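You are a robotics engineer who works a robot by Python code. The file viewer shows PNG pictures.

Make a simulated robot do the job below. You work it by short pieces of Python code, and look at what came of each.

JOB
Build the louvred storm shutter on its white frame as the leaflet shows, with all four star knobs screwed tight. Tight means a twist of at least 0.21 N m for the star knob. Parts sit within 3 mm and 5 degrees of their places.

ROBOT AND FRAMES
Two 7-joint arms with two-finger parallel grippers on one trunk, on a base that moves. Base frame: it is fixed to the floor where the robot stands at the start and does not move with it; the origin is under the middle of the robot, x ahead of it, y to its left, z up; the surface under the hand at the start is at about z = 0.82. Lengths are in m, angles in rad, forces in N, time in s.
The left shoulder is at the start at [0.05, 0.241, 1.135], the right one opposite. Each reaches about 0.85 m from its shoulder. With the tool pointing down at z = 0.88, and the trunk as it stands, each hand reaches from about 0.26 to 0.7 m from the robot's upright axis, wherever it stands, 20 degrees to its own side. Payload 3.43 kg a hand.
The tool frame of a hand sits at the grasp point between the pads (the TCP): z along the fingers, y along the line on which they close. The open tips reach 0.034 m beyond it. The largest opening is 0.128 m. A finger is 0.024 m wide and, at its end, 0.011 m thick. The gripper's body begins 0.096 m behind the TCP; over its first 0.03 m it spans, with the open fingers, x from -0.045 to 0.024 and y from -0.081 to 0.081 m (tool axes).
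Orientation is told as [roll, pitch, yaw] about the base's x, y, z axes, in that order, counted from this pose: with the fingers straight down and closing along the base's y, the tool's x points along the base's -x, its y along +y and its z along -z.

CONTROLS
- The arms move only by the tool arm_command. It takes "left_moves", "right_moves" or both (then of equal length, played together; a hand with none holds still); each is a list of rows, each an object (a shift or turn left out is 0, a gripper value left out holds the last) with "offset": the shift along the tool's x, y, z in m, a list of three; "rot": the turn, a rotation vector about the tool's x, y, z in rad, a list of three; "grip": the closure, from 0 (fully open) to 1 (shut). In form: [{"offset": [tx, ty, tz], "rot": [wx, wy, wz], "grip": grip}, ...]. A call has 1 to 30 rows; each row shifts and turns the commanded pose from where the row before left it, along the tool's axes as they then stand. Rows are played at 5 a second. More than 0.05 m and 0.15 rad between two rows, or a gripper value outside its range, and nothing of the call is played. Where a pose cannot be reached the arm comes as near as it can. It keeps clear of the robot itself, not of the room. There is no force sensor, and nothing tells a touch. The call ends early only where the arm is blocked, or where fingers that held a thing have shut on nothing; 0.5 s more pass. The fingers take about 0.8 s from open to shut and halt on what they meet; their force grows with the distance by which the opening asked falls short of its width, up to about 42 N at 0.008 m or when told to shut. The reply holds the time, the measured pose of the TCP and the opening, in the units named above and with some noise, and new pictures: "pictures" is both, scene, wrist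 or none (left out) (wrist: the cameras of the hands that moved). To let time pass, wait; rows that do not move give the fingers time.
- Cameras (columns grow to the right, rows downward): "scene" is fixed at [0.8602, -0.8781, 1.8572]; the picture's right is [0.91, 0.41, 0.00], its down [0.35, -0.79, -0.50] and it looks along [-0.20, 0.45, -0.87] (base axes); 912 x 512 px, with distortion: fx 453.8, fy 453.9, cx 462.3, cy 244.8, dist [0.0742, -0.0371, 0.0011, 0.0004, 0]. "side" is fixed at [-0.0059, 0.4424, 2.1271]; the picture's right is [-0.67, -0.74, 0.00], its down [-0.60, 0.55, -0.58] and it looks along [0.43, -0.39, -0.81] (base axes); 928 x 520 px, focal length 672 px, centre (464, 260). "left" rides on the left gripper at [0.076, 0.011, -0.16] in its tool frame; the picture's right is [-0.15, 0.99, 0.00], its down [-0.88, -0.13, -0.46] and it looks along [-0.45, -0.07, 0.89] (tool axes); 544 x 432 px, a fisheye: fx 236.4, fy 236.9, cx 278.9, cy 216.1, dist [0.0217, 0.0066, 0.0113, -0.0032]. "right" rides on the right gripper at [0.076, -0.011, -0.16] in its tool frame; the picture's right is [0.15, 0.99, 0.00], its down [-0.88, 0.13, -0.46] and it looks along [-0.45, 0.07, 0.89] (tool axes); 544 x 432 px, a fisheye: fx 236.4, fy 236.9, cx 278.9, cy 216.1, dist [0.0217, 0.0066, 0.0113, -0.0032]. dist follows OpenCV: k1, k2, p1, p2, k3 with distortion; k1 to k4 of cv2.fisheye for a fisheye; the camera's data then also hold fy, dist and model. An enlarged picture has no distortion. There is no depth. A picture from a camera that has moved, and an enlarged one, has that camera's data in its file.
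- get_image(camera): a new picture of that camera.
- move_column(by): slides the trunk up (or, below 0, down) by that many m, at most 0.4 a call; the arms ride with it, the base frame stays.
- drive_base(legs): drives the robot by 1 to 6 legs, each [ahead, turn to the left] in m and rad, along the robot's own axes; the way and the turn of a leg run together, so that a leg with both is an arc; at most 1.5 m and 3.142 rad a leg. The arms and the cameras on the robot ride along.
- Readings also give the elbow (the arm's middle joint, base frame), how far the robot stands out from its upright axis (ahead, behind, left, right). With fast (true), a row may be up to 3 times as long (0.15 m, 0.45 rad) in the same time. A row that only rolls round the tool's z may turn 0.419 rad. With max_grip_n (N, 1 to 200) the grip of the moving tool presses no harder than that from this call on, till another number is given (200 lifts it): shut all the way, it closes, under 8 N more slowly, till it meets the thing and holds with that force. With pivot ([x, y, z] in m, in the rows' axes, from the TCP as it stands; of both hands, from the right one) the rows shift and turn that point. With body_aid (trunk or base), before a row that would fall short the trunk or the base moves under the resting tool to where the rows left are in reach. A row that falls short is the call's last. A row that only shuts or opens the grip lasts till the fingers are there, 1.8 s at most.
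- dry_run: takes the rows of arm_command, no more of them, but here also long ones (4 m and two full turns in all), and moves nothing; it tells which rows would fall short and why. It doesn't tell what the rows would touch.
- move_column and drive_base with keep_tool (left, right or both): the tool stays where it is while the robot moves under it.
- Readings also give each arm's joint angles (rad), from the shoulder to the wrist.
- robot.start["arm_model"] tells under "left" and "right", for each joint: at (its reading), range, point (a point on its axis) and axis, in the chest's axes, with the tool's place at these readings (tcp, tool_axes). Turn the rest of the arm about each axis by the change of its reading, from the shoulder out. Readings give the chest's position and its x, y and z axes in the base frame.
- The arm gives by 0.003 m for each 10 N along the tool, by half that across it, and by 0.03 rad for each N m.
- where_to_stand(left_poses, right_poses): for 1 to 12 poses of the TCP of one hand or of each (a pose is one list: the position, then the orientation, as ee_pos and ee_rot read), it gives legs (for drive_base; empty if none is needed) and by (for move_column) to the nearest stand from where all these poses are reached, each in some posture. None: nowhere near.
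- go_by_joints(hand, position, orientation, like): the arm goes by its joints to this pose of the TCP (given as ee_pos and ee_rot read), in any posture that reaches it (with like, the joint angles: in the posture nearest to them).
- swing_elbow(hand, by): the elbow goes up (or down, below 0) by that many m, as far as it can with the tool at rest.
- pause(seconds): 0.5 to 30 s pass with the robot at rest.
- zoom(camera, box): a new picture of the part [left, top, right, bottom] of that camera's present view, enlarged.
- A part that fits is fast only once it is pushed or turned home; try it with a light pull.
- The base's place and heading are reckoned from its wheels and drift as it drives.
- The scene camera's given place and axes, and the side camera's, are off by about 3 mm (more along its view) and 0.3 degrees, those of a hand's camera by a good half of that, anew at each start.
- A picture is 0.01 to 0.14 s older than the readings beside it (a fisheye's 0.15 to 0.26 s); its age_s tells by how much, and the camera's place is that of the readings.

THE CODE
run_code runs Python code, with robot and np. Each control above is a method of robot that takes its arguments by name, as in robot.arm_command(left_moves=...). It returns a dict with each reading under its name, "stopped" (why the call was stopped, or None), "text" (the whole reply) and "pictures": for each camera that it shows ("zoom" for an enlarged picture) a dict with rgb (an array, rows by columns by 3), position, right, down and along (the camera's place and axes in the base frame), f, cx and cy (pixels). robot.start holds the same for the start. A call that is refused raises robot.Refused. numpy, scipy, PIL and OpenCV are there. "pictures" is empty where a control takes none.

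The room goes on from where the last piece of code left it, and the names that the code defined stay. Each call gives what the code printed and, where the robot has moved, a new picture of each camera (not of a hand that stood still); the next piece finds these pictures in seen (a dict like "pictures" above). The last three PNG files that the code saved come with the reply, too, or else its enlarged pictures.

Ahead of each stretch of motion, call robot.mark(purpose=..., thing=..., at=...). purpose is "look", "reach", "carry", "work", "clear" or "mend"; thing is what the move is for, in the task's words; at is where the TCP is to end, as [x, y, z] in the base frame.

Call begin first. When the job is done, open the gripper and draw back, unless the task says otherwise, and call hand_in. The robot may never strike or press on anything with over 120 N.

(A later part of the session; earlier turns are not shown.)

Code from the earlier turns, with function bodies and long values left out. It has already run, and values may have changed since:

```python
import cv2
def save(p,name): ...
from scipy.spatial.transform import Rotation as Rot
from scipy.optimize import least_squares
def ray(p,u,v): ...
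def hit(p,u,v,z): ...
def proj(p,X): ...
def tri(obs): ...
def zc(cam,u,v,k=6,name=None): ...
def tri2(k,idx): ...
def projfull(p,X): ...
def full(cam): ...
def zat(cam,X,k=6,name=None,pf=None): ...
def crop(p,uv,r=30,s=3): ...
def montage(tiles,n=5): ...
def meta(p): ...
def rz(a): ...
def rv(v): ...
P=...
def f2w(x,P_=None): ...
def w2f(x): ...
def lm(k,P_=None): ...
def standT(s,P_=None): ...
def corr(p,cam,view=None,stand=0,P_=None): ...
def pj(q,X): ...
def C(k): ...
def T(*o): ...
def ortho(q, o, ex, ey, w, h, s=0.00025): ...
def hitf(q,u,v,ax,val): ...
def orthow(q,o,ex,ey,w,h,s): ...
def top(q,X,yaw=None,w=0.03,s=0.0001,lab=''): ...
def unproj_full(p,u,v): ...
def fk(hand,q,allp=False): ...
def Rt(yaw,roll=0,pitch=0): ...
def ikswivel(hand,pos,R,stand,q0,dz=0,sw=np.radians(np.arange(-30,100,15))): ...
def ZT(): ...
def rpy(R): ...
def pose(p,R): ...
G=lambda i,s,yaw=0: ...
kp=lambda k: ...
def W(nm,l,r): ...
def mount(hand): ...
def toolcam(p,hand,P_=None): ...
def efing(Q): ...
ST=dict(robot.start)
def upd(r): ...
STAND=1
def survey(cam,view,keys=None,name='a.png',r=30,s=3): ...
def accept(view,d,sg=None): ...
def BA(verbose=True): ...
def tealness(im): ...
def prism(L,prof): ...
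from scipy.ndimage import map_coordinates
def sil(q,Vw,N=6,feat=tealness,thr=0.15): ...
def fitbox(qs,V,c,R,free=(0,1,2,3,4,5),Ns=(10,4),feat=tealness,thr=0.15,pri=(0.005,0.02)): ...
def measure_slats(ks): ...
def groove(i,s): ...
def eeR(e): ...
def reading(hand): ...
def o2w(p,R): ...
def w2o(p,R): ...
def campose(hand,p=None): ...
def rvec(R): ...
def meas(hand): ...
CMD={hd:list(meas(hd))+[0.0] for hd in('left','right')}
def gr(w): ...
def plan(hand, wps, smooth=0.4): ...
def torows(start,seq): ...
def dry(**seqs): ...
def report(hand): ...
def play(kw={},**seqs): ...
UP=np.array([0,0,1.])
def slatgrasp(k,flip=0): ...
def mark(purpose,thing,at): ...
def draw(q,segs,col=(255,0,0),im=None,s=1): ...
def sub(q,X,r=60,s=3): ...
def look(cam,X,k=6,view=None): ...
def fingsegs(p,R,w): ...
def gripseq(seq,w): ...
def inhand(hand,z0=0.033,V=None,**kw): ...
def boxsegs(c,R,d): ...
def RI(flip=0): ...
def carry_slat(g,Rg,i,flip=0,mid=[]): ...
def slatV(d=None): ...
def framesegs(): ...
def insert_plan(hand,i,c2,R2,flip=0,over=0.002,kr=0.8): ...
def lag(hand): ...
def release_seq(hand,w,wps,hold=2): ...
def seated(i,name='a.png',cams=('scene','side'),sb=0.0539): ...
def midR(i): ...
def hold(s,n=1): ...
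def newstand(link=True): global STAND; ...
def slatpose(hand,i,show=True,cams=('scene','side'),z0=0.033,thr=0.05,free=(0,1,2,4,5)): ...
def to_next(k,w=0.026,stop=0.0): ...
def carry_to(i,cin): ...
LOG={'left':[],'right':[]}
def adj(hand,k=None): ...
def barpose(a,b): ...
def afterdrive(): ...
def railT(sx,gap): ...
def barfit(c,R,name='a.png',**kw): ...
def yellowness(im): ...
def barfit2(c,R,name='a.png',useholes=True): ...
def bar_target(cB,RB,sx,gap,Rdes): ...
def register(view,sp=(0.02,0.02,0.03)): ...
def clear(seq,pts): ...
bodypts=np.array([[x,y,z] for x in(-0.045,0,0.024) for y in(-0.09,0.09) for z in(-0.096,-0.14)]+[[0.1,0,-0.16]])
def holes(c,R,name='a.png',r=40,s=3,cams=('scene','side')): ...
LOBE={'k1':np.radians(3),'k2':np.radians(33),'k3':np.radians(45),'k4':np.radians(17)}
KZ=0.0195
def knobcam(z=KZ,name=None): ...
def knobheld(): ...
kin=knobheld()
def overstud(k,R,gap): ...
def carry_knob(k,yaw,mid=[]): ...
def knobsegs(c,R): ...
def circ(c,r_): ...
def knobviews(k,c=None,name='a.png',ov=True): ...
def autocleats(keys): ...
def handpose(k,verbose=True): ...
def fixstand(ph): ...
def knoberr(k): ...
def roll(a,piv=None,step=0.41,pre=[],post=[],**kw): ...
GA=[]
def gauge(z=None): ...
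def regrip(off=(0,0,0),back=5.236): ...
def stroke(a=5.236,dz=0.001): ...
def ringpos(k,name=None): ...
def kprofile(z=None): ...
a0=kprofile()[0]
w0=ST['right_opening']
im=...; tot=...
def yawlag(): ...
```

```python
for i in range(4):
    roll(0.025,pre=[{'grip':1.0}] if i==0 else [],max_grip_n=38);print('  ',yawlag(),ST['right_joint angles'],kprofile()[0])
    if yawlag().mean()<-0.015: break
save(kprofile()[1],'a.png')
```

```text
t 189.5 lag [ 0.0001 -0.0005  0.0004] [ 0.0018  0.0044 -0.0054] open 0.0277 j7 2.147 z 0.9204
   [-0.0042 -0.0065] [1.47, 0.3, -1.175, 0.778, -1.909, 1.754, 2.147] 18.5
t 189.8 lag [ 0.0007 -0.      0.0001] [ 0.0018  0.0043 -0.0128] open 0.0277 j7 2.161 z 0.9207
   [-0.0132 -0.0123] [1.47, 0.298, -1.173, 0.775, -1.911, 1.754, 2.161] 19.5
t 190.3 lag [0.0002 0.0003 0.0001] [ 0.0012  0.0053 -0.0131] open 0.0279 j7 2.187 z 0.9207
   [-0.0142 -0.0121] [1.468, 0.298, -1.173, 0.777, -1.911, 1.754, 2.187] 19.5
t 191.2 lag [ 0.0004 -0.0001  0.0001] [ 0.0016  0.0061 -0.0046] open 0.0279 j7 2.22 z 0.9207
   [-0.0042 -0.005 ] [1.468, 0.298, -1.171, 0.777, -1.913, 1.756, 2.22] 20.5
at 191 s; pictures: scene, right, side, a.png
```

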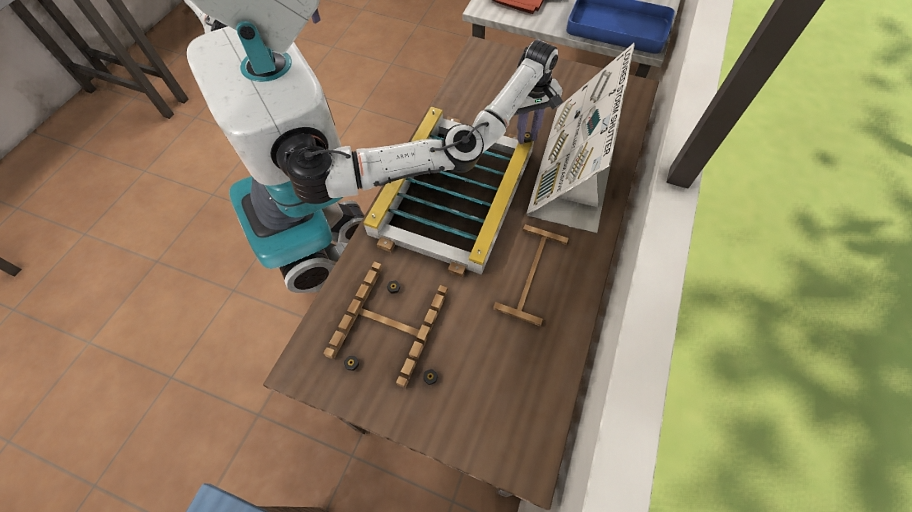

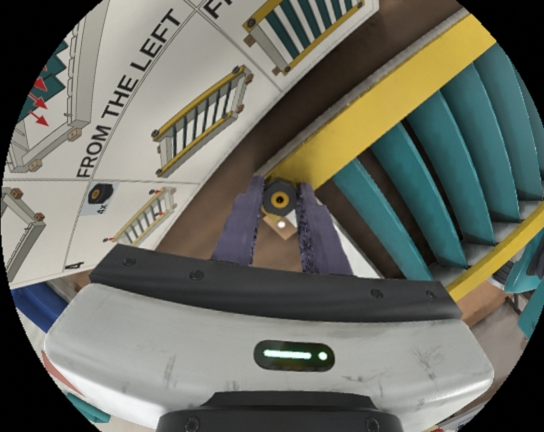

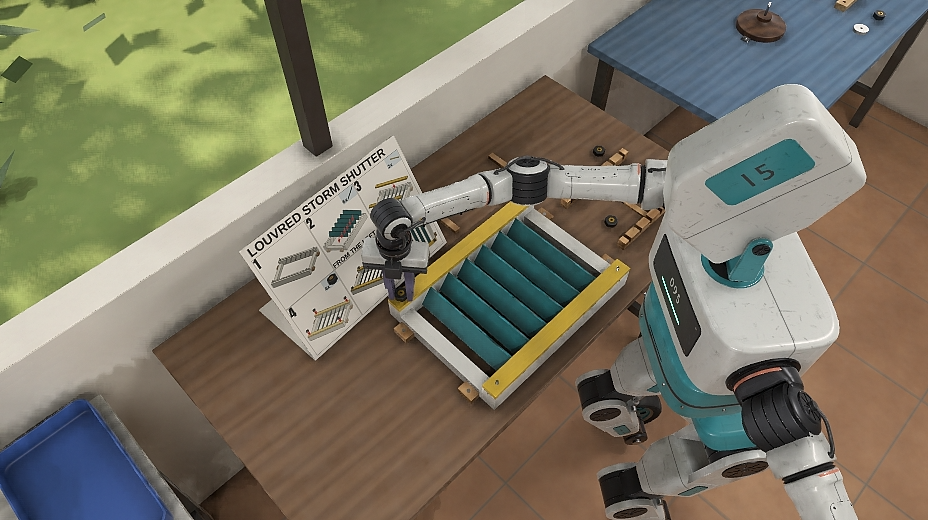

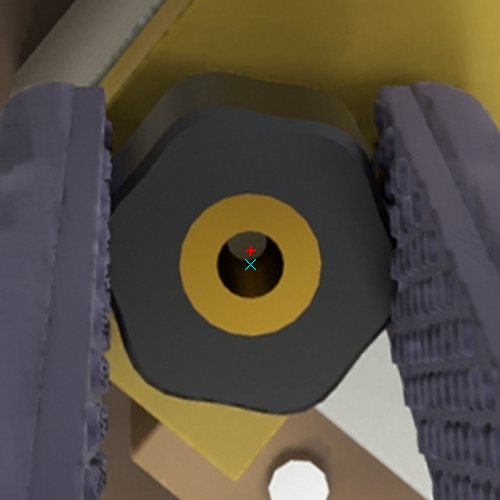

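```python
def kworld(k,cam='scene'):
    X=lm(k)+UP*0.006;q=look(cam,X);return orthow(q,X+[-0.025,0.025,0],np.array([1.,0,0]),np.array([0,-1.,0]),0.05,0.05,0.0001)
im0=kprofile()[1];w0_=kworld('studFL','side')
roll(0.16,post=[{}]);a,im1=kprofile();print(yawlag(),a,ST['right_opening'])
save(np.hstack([im0,im1]),'a.png');save(np.hstack([w0_,kworld('studFL','side')]),'b.png')
```

```text
t 191.8 lag [-0.     -0.0004  0.0007] [-0.0025  0.0021 -0.0162] open 0.0278 j7 2.368 z 0.9201
[-0.0162 -0.0162] 21.0 0.0278
at 192 s; pictures: scene, right, side, a.png, b.png
```

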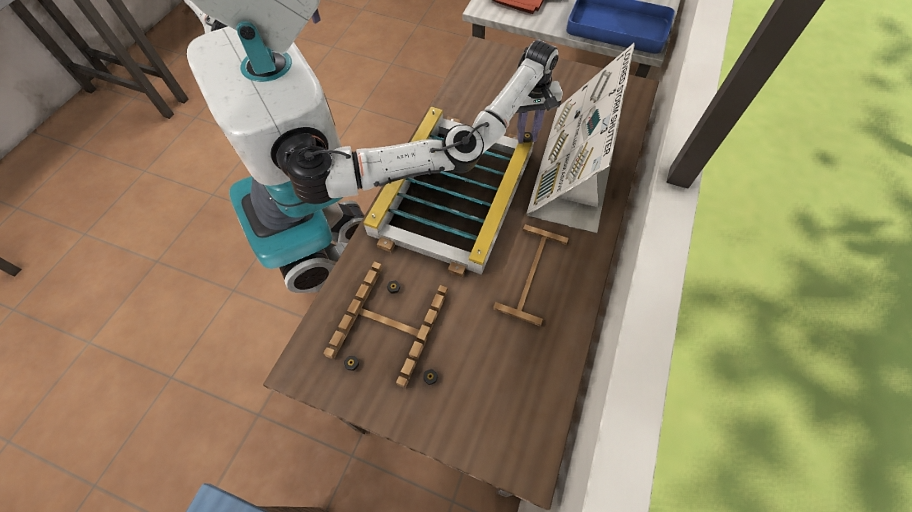

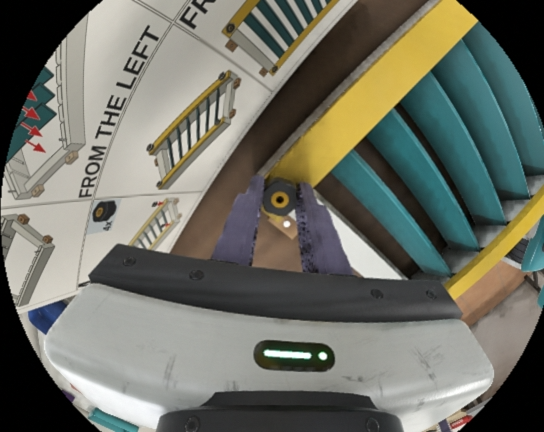

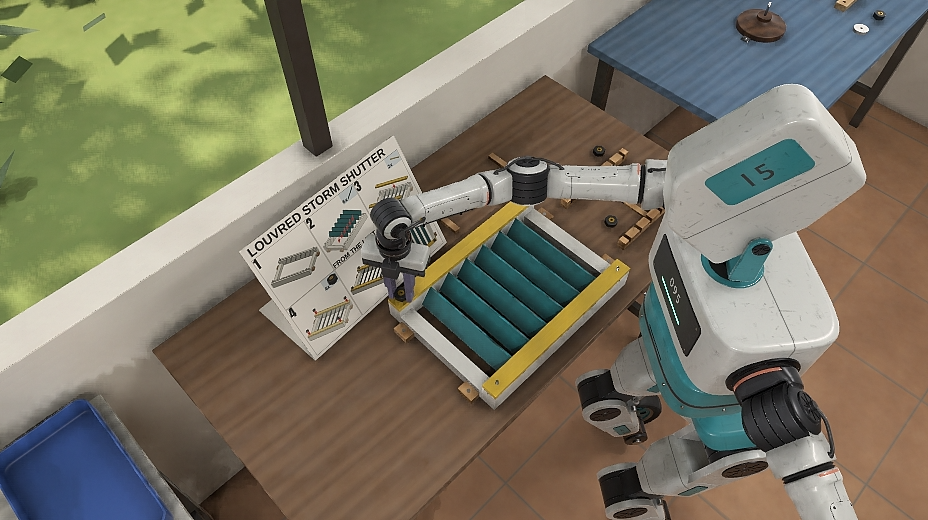

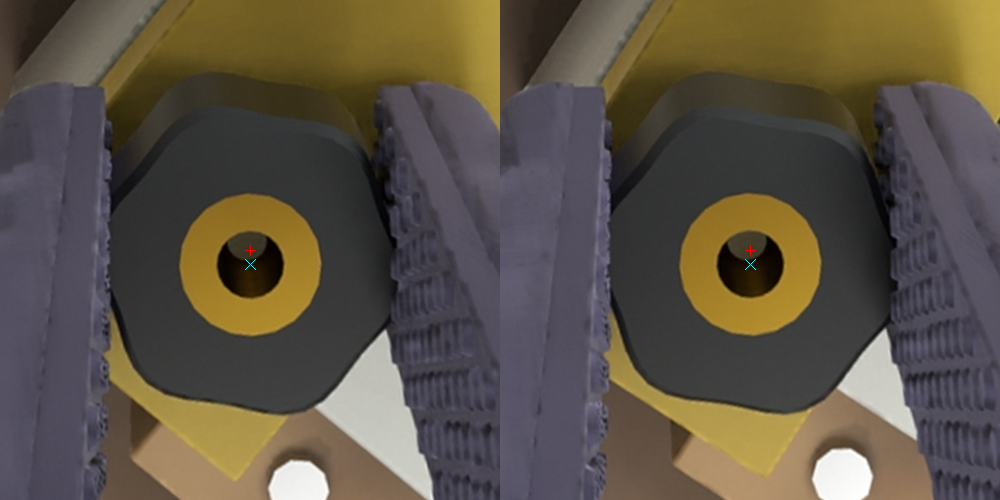

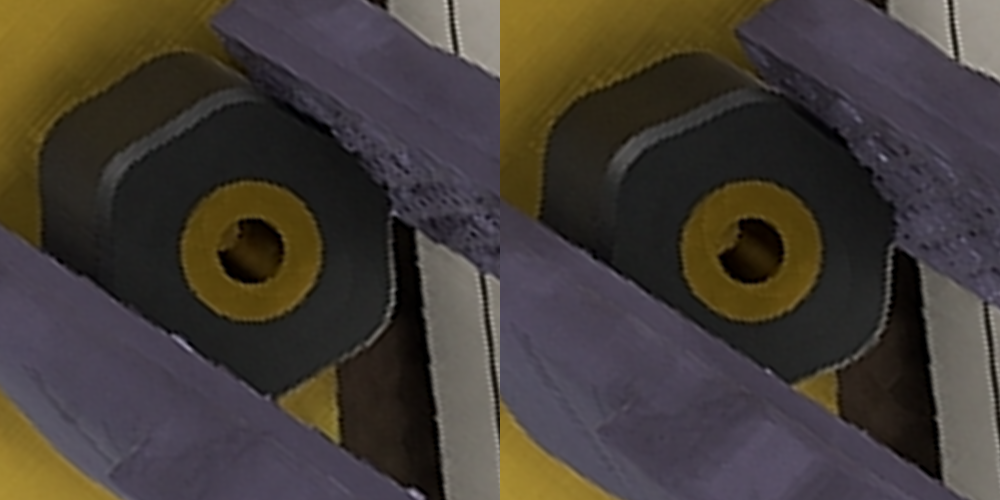

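```python
upd(robot.pause(seconds=0.5));print(yawlag(),ST['right_joint angles'],ST['right_opening'],kprofile()[0])
save(np.zeros((8,8,3),np.uint8),'a.png')
```

```text
[-0.0092 -0.0098] [1.464, 0.298, -1.161, 0.777, -1.918, 1.758, 2.374] 0.0278 21.0
at 192 s; pictures: scene, side, a.png
```

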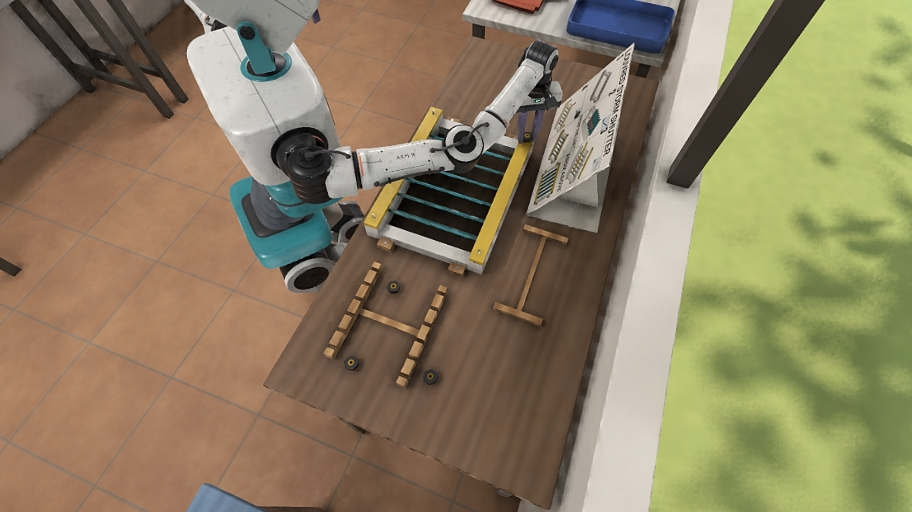

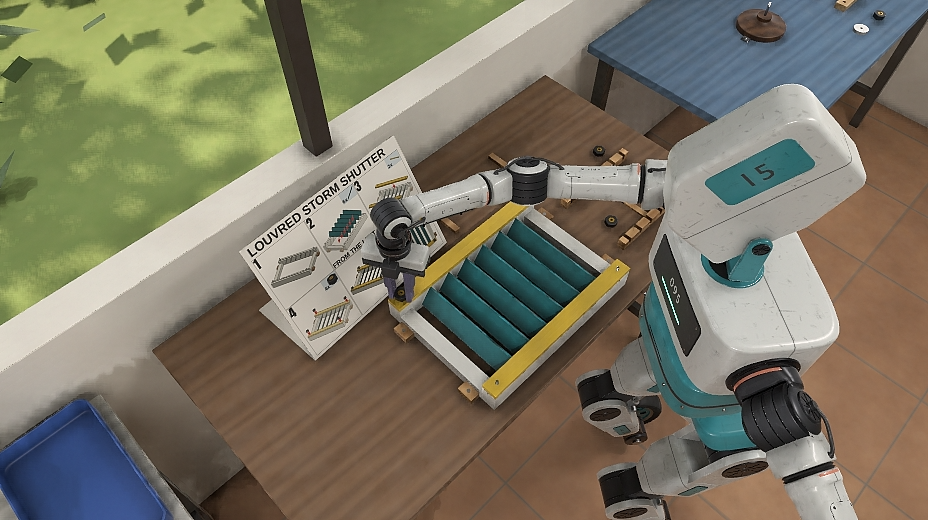

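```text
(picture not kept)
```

```python
roll(0.14,post=[{},{},{}]);a,im1=kprofile();print(yawlag(),a,ST['right_opening'])
save(im1,'a.png');ringpos('studFL')
```

```text
t 193.1 lag [ 0.0002 -0.0005  0.0006] [-0.0031  0.003  -0.0176] open 0.0273 j7 2.503 z 0.9202
[-0.0172 -0.0179] 21.5 0.0273
scene knob top above bar 0.0180 off axis [0.0001 0.    ]
side knob top above bar 0.0181 off axis [0.0001 0.0001]
at 193 s; pictures: scene, right, side, a.png
```

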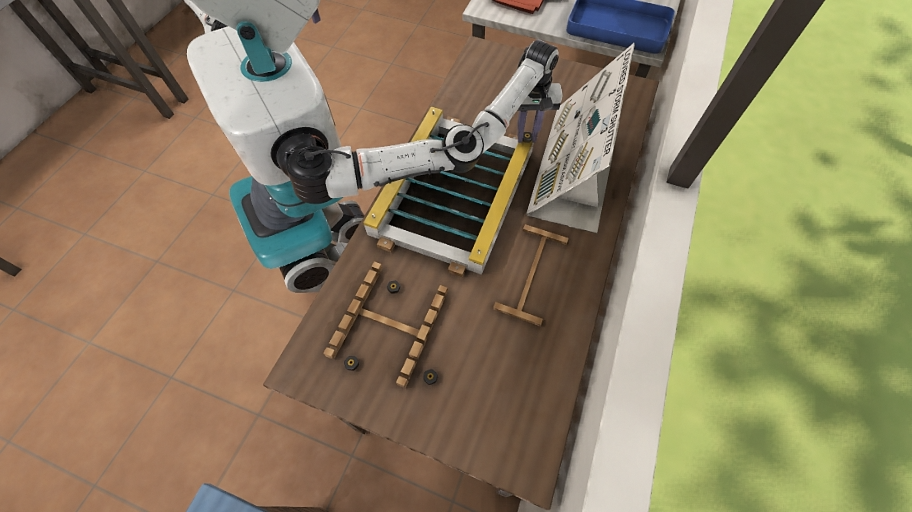

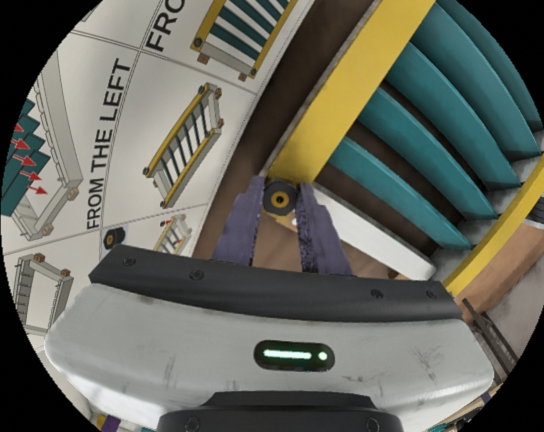

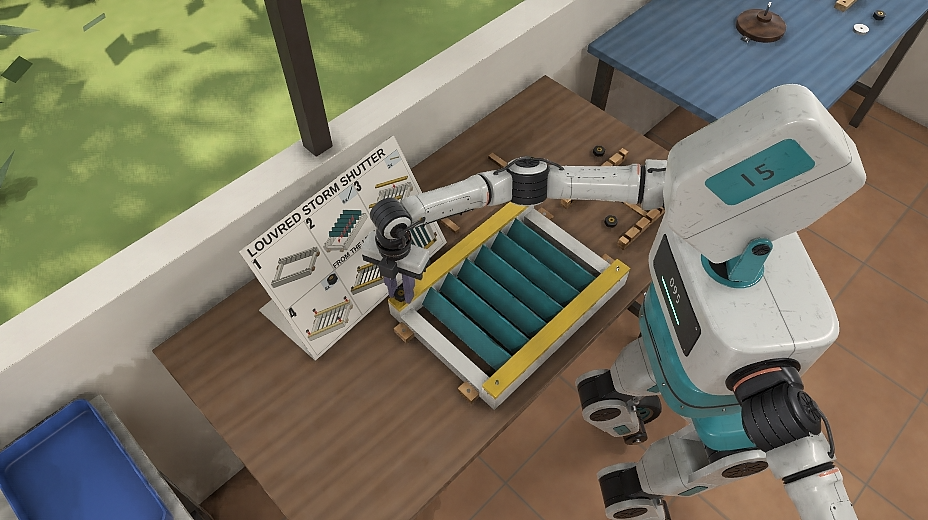

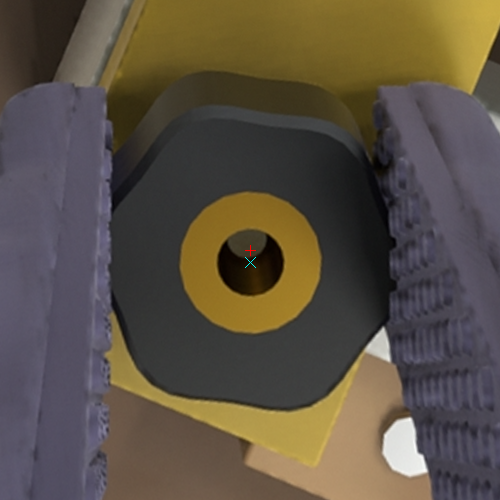

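```python
def letgo():
    mark('clear','star knob',o2w(*CMD['right'][:2])[0]+UP*0.04)
    y0=yawlag();upd(robot.arm_command(right_moves=[{'grip':gr(0.048)}]));CMD['right'][2]=gr(0.048);print('lag held',y0,'free',yawlag())
letgo()
LOG['right']=[];adj('right')
def curyaw(near):
    y=rpy(o2w(*CMD['right'][:2])[1])[2];return y+2*np.pi*np.round((near-y)/2/np.pi)
def spinpath(pts,y0,y1,v=0.22):
    pts=[np.array(p,float) for p in pts];s=np.r_[0,np.cumsum([np.linalg.norm(b-a) for a,b in zip(pts[:-1],pts[1:])])];out=[]
    for i in range(1,len(pts)):
        for f in(0.5,1): out.append((pts[i-1]+(pts[i]-pts[i-1])*f,Rt(y0+(y1-y0)*(s[i-1]+(s[i]-s[i-1])*f)/s[-1]),None,v,0.72))
    return out
pw,Rw=o2w(*CMD['right'][:2]);y0=curyaw(-4.3);yk=LOBE['k3']-np.radians(120);g=lm('k3')+UP*KZ;Rg=Rt(yk)
wp=[(pw+UP*0.022,Rw,None,0.1)]+spinpath([pw+UP*0.022,[0.67,-0.03,0.96],[0.72,-0.42,0.96],g+UP*0.06],y0,yk)+[(g+UP*0.024,Rg,None,0.1)]
sNL=lm('studNL')+UP*0.064
wp2=[(g,Rg,None,0.1),(g+UP*0.03,Rg,None,0.1)]+spinpath([g+UP*0.03,[0.70,-0.60,0.955],[0.66,-0.30,0.962],sNL],yk,1.65)+[(sNL-UP*0.03,Rt(1.65),None,0.1)]
print(y0,dry(right=plan('right',wp)),dry(right=plan('right',wp+wp2)),clear(plan('right',wp),bodypts))
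```

```text
lag held [-0.0172 -0.0179] free [-0.0032 -0.0036]
adj [-0.0009  0.0001  0.0003 -0.0006 -0.0003  0.0022]
-4.286498430548159 every row is in reach every row is in reach 0.06989503030685904
at 195 s; pictures: scene, right, side
```

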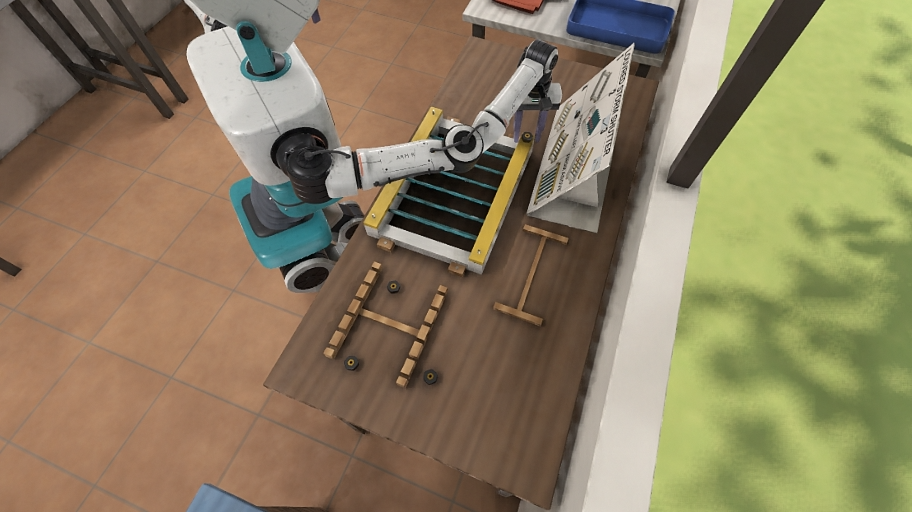

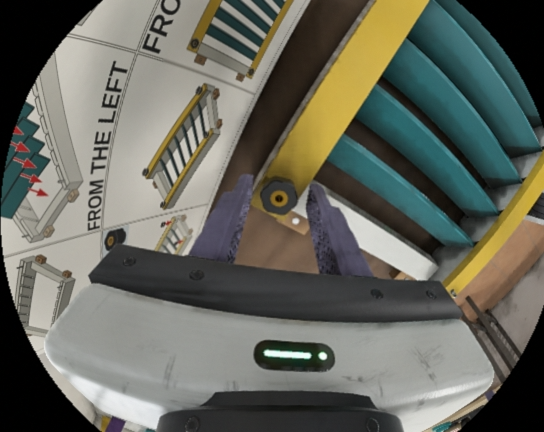

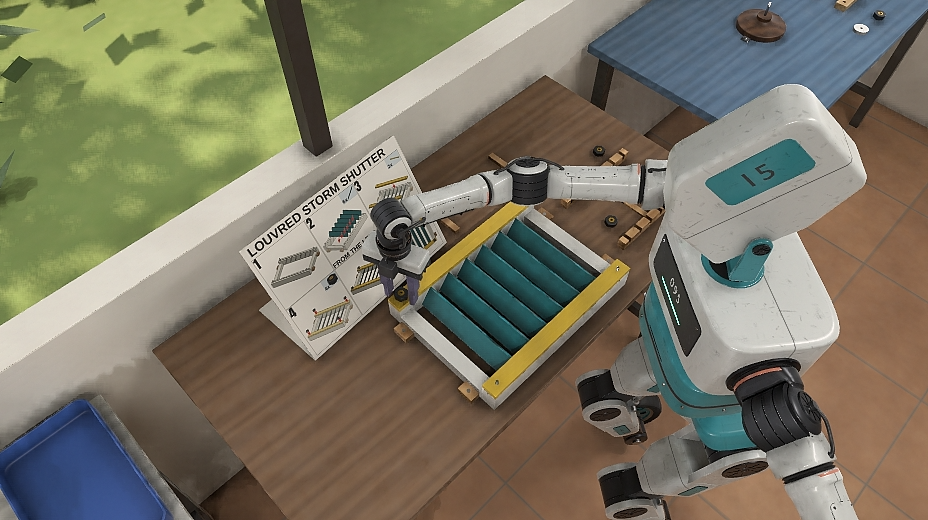

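```python
print('comb corners',[hit(C('c4'),u,v,0.843) for u,v in[(676,47),(642,130),(629,155),(613,193)]])
yk=LOBE['k3']-np.radians(60);Rg=Rt(yk)
wp=[(pw+UP*0.022,Rw,None,0.1)]+spinpath([pw+UP*0.022,[0.67,-0.03,0.96],[0.72,-0.42,0.96],g+UP*0.06],y0,yk)+[(g+UP*0.024,Rg,None,0.1)]
wp2=[(g,Rg,None,0.1),(g+UP*0.04,Rg,None,0.1)]+spinpath([g+UP*0.04,[0.70,-0.60,0.955],[0.66,-0.30,0.962],sNL],yk,1.55)+[(sNL-UP*0.03,Rt(1.55),None,0.1)]
sq=plan('right',wp);d1,d2=dry(right=sq),dry(right=plan('right',wp+wp2));print(len(sq),d1,d2);assert 'every' in d1 and 'every' in d2
def resample(sq,n):
    from scipy.spatial.transform import Slerp
    full_=[tuple(CMD['right'])]+sq;t=np.arange(len(full_));tt=np.linspace(0,t[-1],n+1)[1:]
    Rs=Slerp(t,Rot.from_matrix([s[1] for s in full_]))(tt).as_matrix();Ps=np.array([s[0] for s in full_])
    return [(np.array([np.interp(x,t,Ps[:,j]) for j in range(3)]),R,float(np.interp(x,t,[s[2] for s in full_]))) for x,R in zip(tt,Rs)]
mark('reach','star knob',g)
play(right=hold(resample(sq,28),2),kw=dict(fast=True));adj('right')
def centre_on_knob():
    pw,Rw=o2w(*meas('right'));zz=pw[2]-P['zk'][0];o,im=knobcam(zz,'a.png');print(zz,o);return o,pw,Rw
o,pw,Rw=centre_on_knob();print(Rw.T@(lm('k3')-pw))
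```

```text
comb corners [array([ 0.6514, -0.6657,  0.843 ]), array([ 0.6539, -0.6981,  0.843 ]), array([ 0.6537, -0.7081,  0.843 ]), array([ 0.6546, -0.7226,  0.843 ])]
34 every row is in reach every row is in reach
right cmd(w) [ 0.6962 -0.6805  0.8808] [ 0.      0.     -0.2618] | read-cmd [-0.0004  0.0017 -0.0025] [ 0.0027 -0.0017  0.0035] | cam-cmd [ 0.0006  0.0018 -0.0015] [0.0024 0.0028 0.0031] | open 0.0478 q [1.482, 2.388, -1.623, 1.824, -1.534, 1.445, -2.499] chest [0.1197, -0.3677, 1.1349] t 201.2
adj [ 0.0003  0.001  -0.0016  0.0019  0.0003  0.0011]
0.04148892476127852 [ 0.0044 -0.0013  0.0137]
[-0.0004 -0.0018  0.0415]
at 201 s; pictures: scene, right, side, a.png
```

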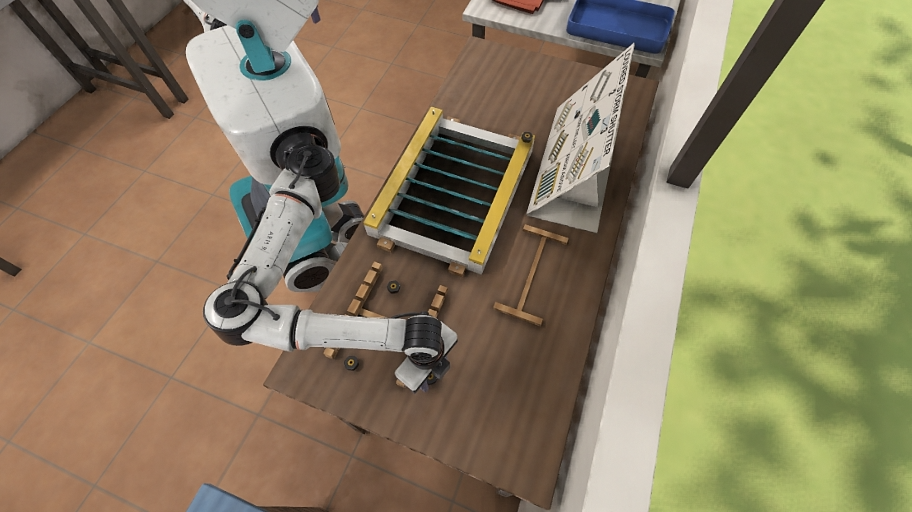

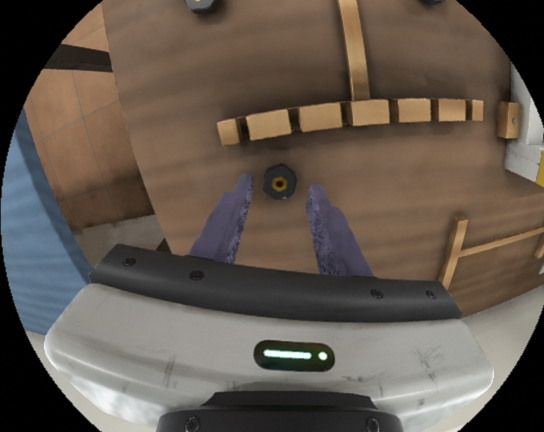

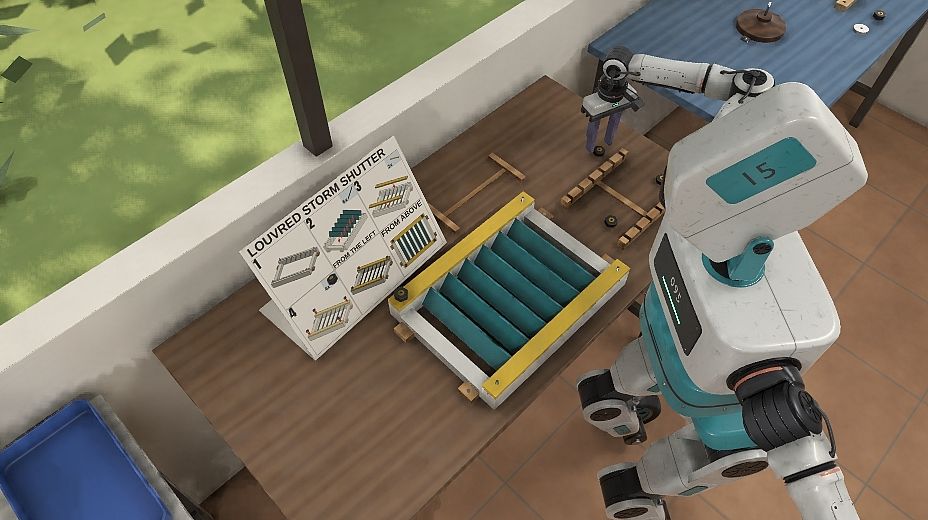

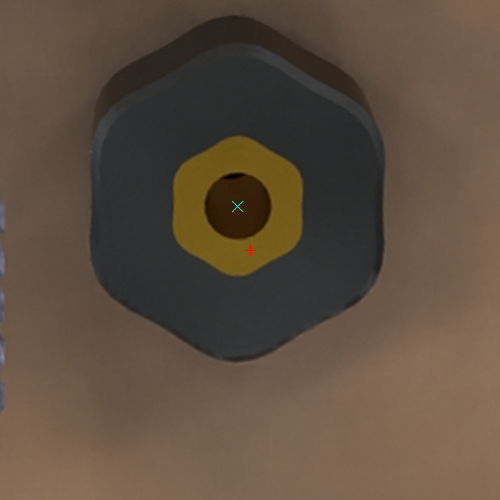

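```python
def refit_stand(pairs):
    # pairs: (odometry point, true point)
    sk='stand%d'%STAND;x0=P[sk].copy()
    def res(x):
        Q=dict(P);Q[sk]=x;Rs,ts=standT(STAND,Q);return np.concatenate([(Rs@a+ts-b)[:2]/0.0007 for a,b in pairs]+[(x-x0)/[0.02,0.02,0.02]])
    s=least_squares(res,x0,x_scale=1e-3);P[sk]=s.x;print('stand',s.x,s.fun.round(1))
po,Ro=meas('right');zz=po[2]-P['zk'][0]
PAIRS=[(w2o(lm('studFL'),np.eye(3))[0],lm('studFL')),(po+Ro@np.array([o[0],o[1],zz]),lm('k3'))];refit_stand(PAIRS)
def grip_knob(o,Rg):
    global kin
    pw,Rw=o2w(*meas('right'));pc,Rc_=o2w(*CMD['right'][:2]);gg=pc+Rw@np.array([o[0],o[1],0]);gg[2]=P['zk'][0]+KZ
    play(right=plan('right',[(gg+UP*0.012,Rg,0.044,0.05),(gg,Rg,0.042,0.06)],0.2)+[(*w2o(gg,Rg),1.0)],kw=dict(max_grip_n=20))
    adj('right');kin=knobheld();print('in hand',kin)
    assert 0.027<ST['right_opening']<0.032
grip_knob(o,Rg)
def carry_knob2(k,y0,y1,via):
    pw,Rw=o2w(*CMD['right'][:2]);Rs=Rt(y1)
    sq=plan('right',[(pw+UP*0.035,Rw,None,0.12)]+spinpath([pw+UP*0.035]+via+[overstud(k,Rs,0.025)],y0,y1)+[(overstud(k,Rs,0.003),Rs,None,0.06)])
    d=dry(right=sq);print(len(sq),d,clear(sq,bodypts));assert 'every' in d and clear(sq,bodypts)>0.015
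    mark('carry','star knob',overstud(k,Rs,-0.008))
    r=play(right=hold(sq));adj('right');print(r["right joints allow a turn about the tool's z of"])
carry_knob2('studNL',yk,1.55,[[0.70,-0.62,0.955],[0.64,-0.30,0.965]])
print(knobcam(kin[2])[0])
e,ph,Rh=knoberr('studNL');knobviews('studNL',ph+Rh@kin)
```

```text
stand [ 0.009  -0.0054 -0.005 ] [ 0.1 -1.4 -0.1  1.4  0.1 -0.2  0.3]
right cmd(w) [ 0.6963 -0.6804  0.8568] [ 0.      0.     -0.2618] | read-cmd [0.0001 0.0009 0.0007] [0.0022 0.0005 0.0008] | cam-cmd [0.001  0.0002 0.0006] [0.0021 0.0011 0.0006] | open 0.0284 q [1.491, 2.391, -1.695, 1.829, -1.557, 1.384, -2.489] chest [0.1197, -0.3677, 1.1349] t 203.4
adj [0.0003 0.0003 0.0001 0.0004 0.0003 0.0004]
in hand [ 0.0002 -0.      0.0202]
25 every row is in reach 0.16093361807916104
right cmd(w) [0.3752 0.0073 0.9364] [0.   0.   1.55] | read-cmd [-0.0002  0.0013 -0.001 ] [-0.0009  0.004  -0.006 ] | cam-cmd [ 0.0011  0.0001 -0.0009] [-0.0016  0.0015 -0.0057] | open 0.0284 q [1.567, 0.143, -1.45, 1.459, -1.585, 1.689, -2.414] chest [0.1197, -0.3676, 1.1346] t 208.9
adj [ 0.0005  0.0005 -0.0005 -0.0008  0.0003 -0.001 ]
[5.411, -0.524]
[0.0002 0.     0.0137]
hand shift [-0.0004  0.0008 -0.0001 -0.      0.     -0.0039] ['clFL'] res [-0.1 -0.3] [53]
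knob bottom - stud [-0.      0.0014  0.0019] tilt [0.0028 0.0013]
at 209 s; pictures: scene, right, side, a.png
```

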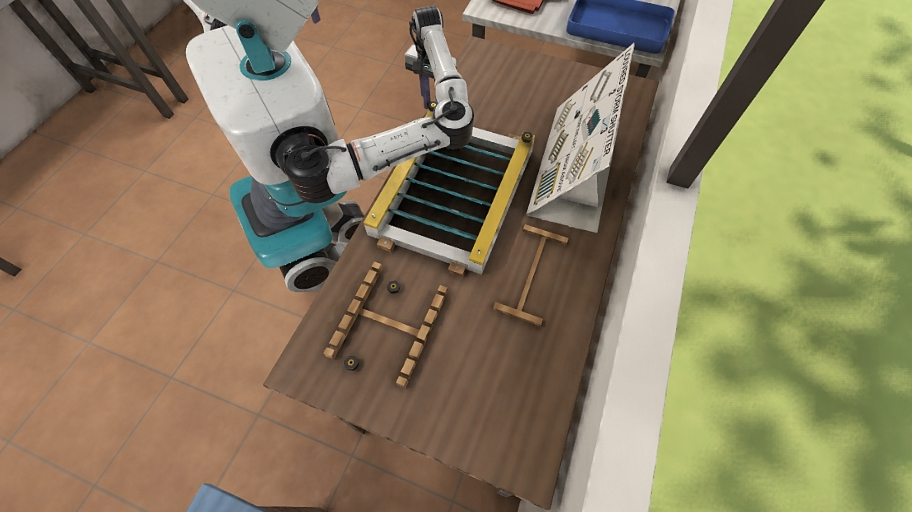

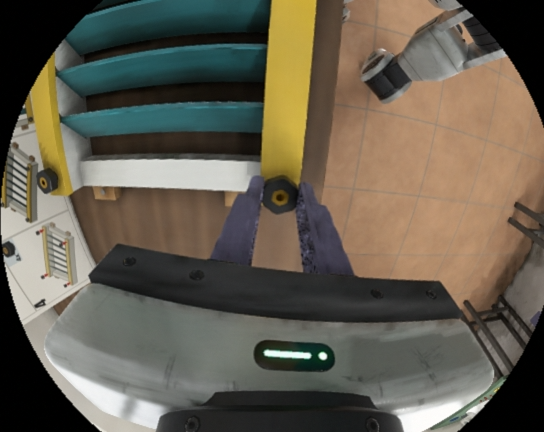

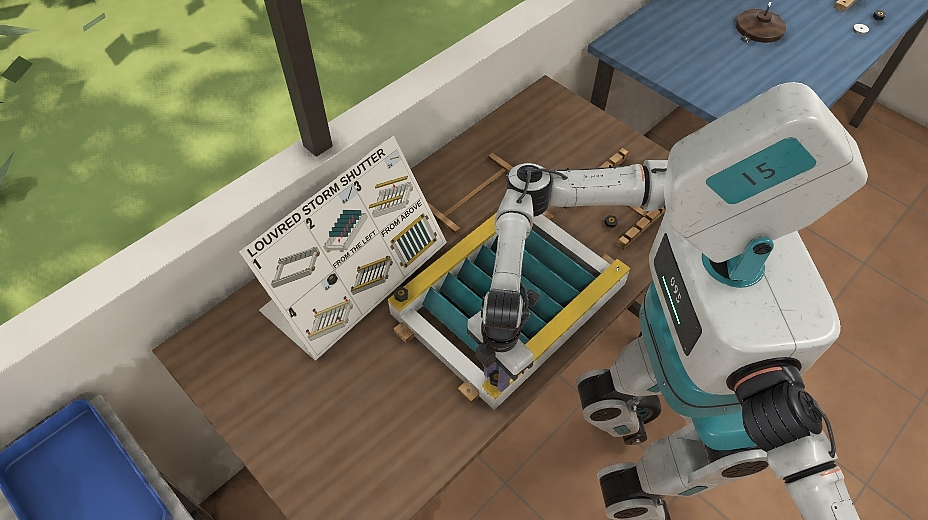

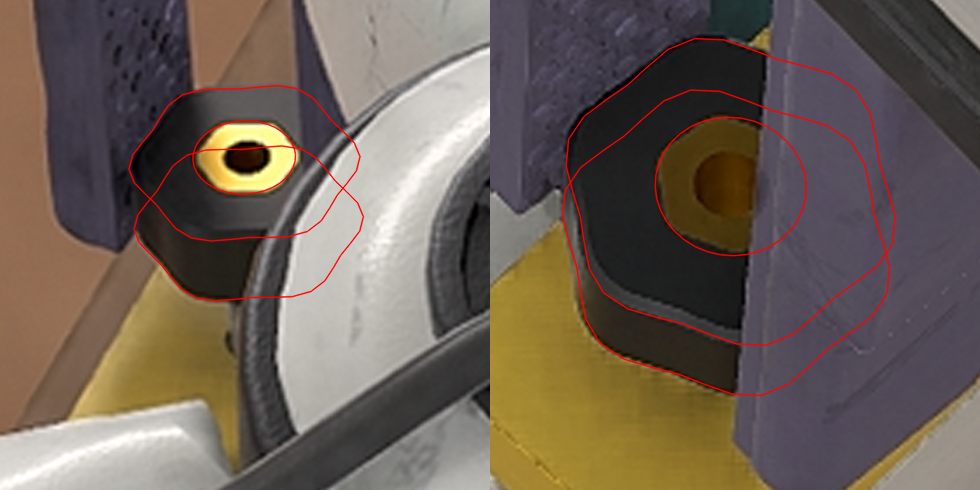

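```python
def put_on(k,e):
    pc,Rc_=o2w(*CMD['right'][:2]);p0=pc-e
    play(right=hold(plan('right',[(p0+UP*0.001,Rc_,None,0.007),(p0-UP*0.0035,Rc_,None,0.009)],0)))
    l=lag('right')[0];print(l);e2,ph,Rh=knoberr(k);o=knobcam(kin[2])[0];print(o)
    if e2[2]<-0.0022 and o is not None and abs(o[0]-kin[0])<0.0005:
        play(right=plan('right',[(p0-UP*0.0097-np.r_[e2[:2],0]*0.5,Rc_,None,0.015)],0));print(lag('right'))
        e2,ph,Rh=knoberr(k);ok=e2[2]<-0.0065
    else: ok=False
    knobviews(k,ph+Rh@kin);return ok
fixstand(ph)
ok=put_on('studNL',e);print(ok)
if ok:
    mark('work','star knob',overstud('studNL',Rt(0),-0.012))
    GA=[gauge()];roll(5.2,kin,post=[{}]);GA.append(gauge());TOT=5.2
    save(np.hstack(GA),'b.png');ringpos('studNL')
```

```text
right cmd(w) [0.3754 0.0072 0.9305] [0.0003 0.0008 1.549 ] | read-cmd [-0.0014 -0.0008 -0.001 ] [-0.0001  0.0037 -0.005 ] | cam-cmd [ 0.0007 -0.0002 -0.0015] [-0.0039  0.003  -0.0041] | open 0.0284 q [1.559, 0.148, -1.456, 1.468, -1.592, 1.681, -2.41] chest [0.1197, -0.3676, 1.1345] t 210.0
[0.0005 0.0003 0.0013]
hand shift [ 0.0008  0.001   0.001   0.0002 -0.001  -0.0035] ['clFL'] res [-0.7  0.3] [50]
knob bottom - stud [ 0.0005  0.0002 -0.0032] tilt [0.0026 0.0026]
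[0.0002 0.     0.0137]
right cmd(w) [0.3751 0.0071 0.9243] [0.0003 0.0008 1.549 ] | read-cmd [0.0004 0.0013 0.0008] [ 0.0028  0.0026 -0.003 ] | cam-cmd [ 0.0008 -0.0002  0.0019] [ 0.0018  0.0042 -0.0048] | open 0.0285 q [1.552, 0.152, -1.461, 1.475, -1.599, 1.672, -2.409] chest [0.1194, -0.3678, 1.1346] t 210.8
(array([-0.0005, -0.0006, -0.0014]), array([-0.0034, -0.0023,  0.0039]))
hand shift [-0.0006 -0.0004 -0.0002 -0.      0.     -0.0036] ['clFL'] res [-0.1 -0.2] [57]
knob bottom - stud [-0.0003 -0.0001 -0.008 ] tilt [ 0.0038 -0.0015]
True
knob in hand [0.0002 0.     0.0137] ring 0.01370
t 213.9 lag [ 0.0003 -0.0003  0.0003] [0.0004 0.0002 0.0051] open 0.0284 j7 2.791 z 0.924
knob in hand [ 0.0001 -0.      0.0138] ring 0.01376
scene knob top above bar 0.0204 off axis [0.0006 0.0003]
side knob top above bar 0.0210 off axis [-0. -0.]
at 214 s; pictures: scene, right, side, a.png, b.png
```

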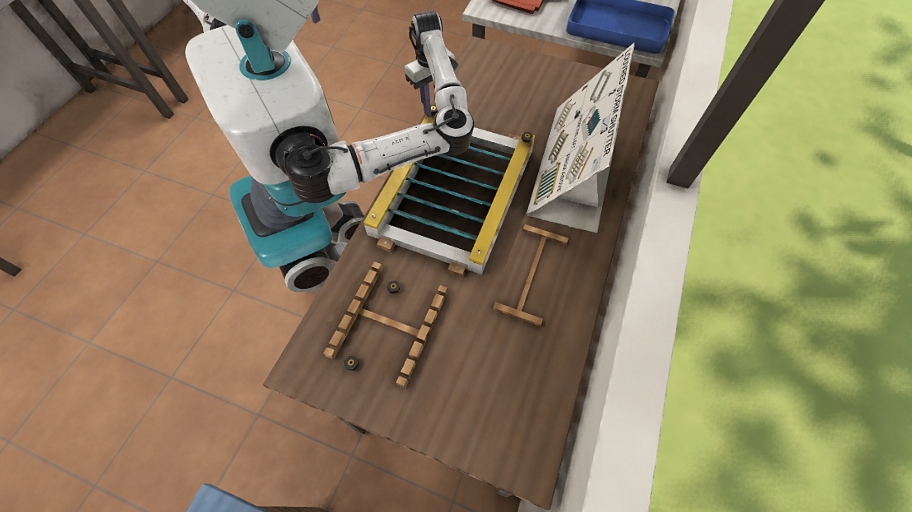

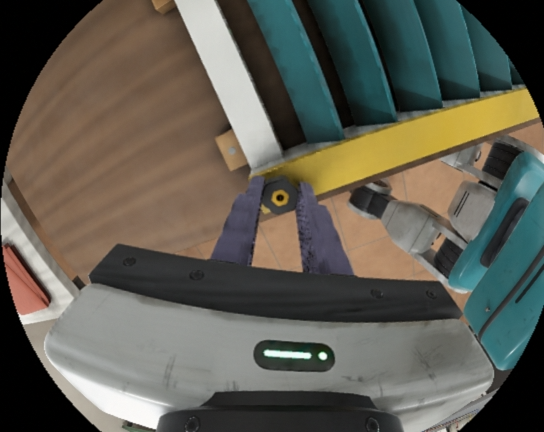

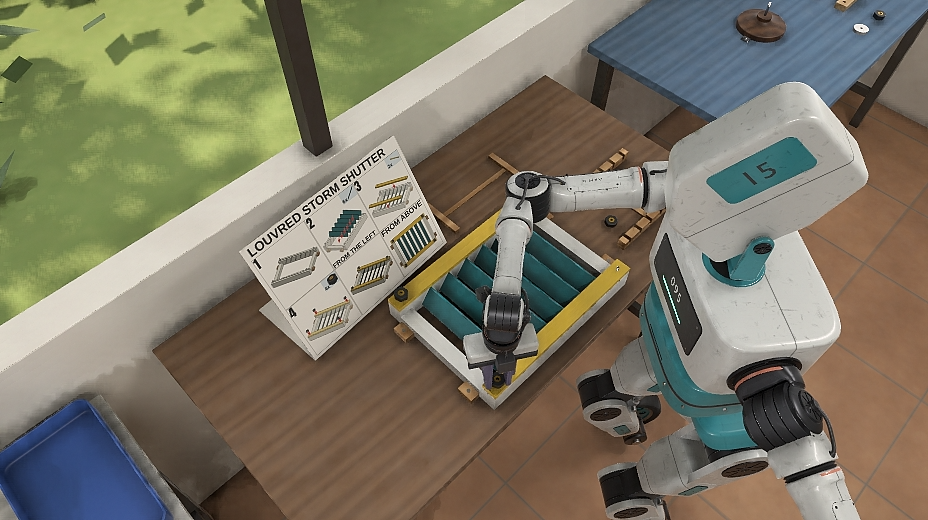

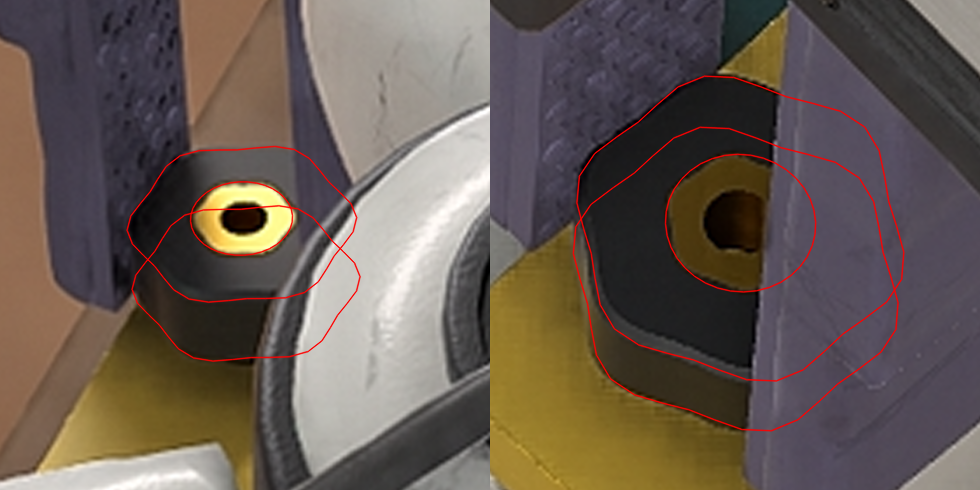

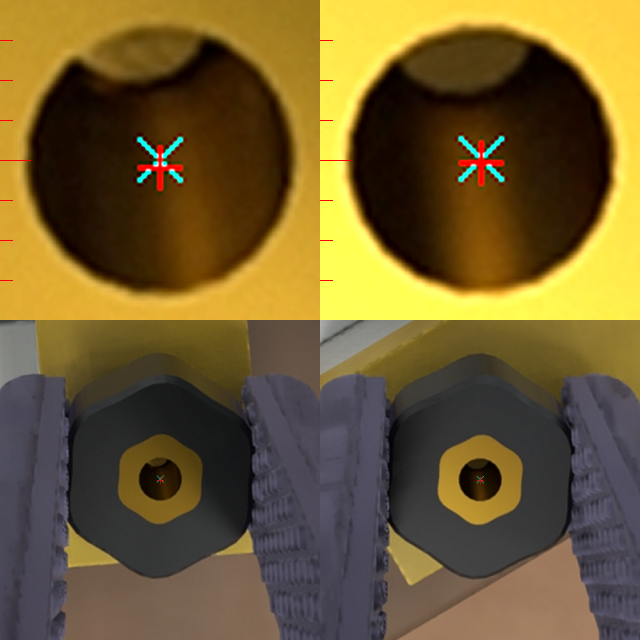

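```python
def regrip(off=(0,0,0),back=5.236,**kw):
    roll(-back+0.1,pre=[{'grip':gr(0.043)},{'offset':[float(x) for x in off],'rot':[0,0,-0.1]}],post=[{'grip':1.0}],**kw)
def rundown(k,n=3):
    global TOT
    for i in range(n):
        regrip([kin[0],kin[1],0]);kin[:2]=0;stroke(dz=0.0008);TOT+=5.236;GA.append(gauge())
    save(np.hstack(GA[-4:]),'a.png');ringpos(k);print(TOT)
rundown('studNL')
```

```text
t 219.0 lag [ 0.     -0.0004  0.0008] [ 0.0009 -0.0021  0.0012] open 0.03 j7 -2.443 z 0.9235
t 222.4 lag [0.0009 0.0007 0.0003] [0.0003 0.0001 0.0007] open 0.03 j7 2.787 z 0.9233
knob in hand [-0.0008  0.      0.0138] ring 0.01382
t 227.7 lag [0.0003 0.     0.0016] [-0.0002  0.0007 -0.0012] open 0.0296 j7 -2.445 z 0.9219
t 230.9 lag [ 0.0001 -0.0001  0.0012] [ 0.0015 -0.0029  0.0024] open 0.0295 j7 2.789 z 0.9216
knob in hand [-0.0011  0.0001  0.0139] ring 0.01387
t 236.4 lag [ 0.0002 -0.0001  0.0015] [-0.0023  0.002   0.0028] open 0.0282 j7 -2.445 z 0.9212
t 239.8 lag [0.0002 0.0013 0.0005] [ 0.0017 -0.0014  0.0024] open 0.0282 j7 2.787 z 0.9214
knob in hand [-0.001   0.0001  0.0139] ring 0.01386
scene knob top above bar 0.0180 off axis [0.0006 0.0003]
side knob top above bar 0.0185 off axis [-0.0001 -0.    ]
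20.908
at 240 s; pictures: scene, right, side, a.png
```

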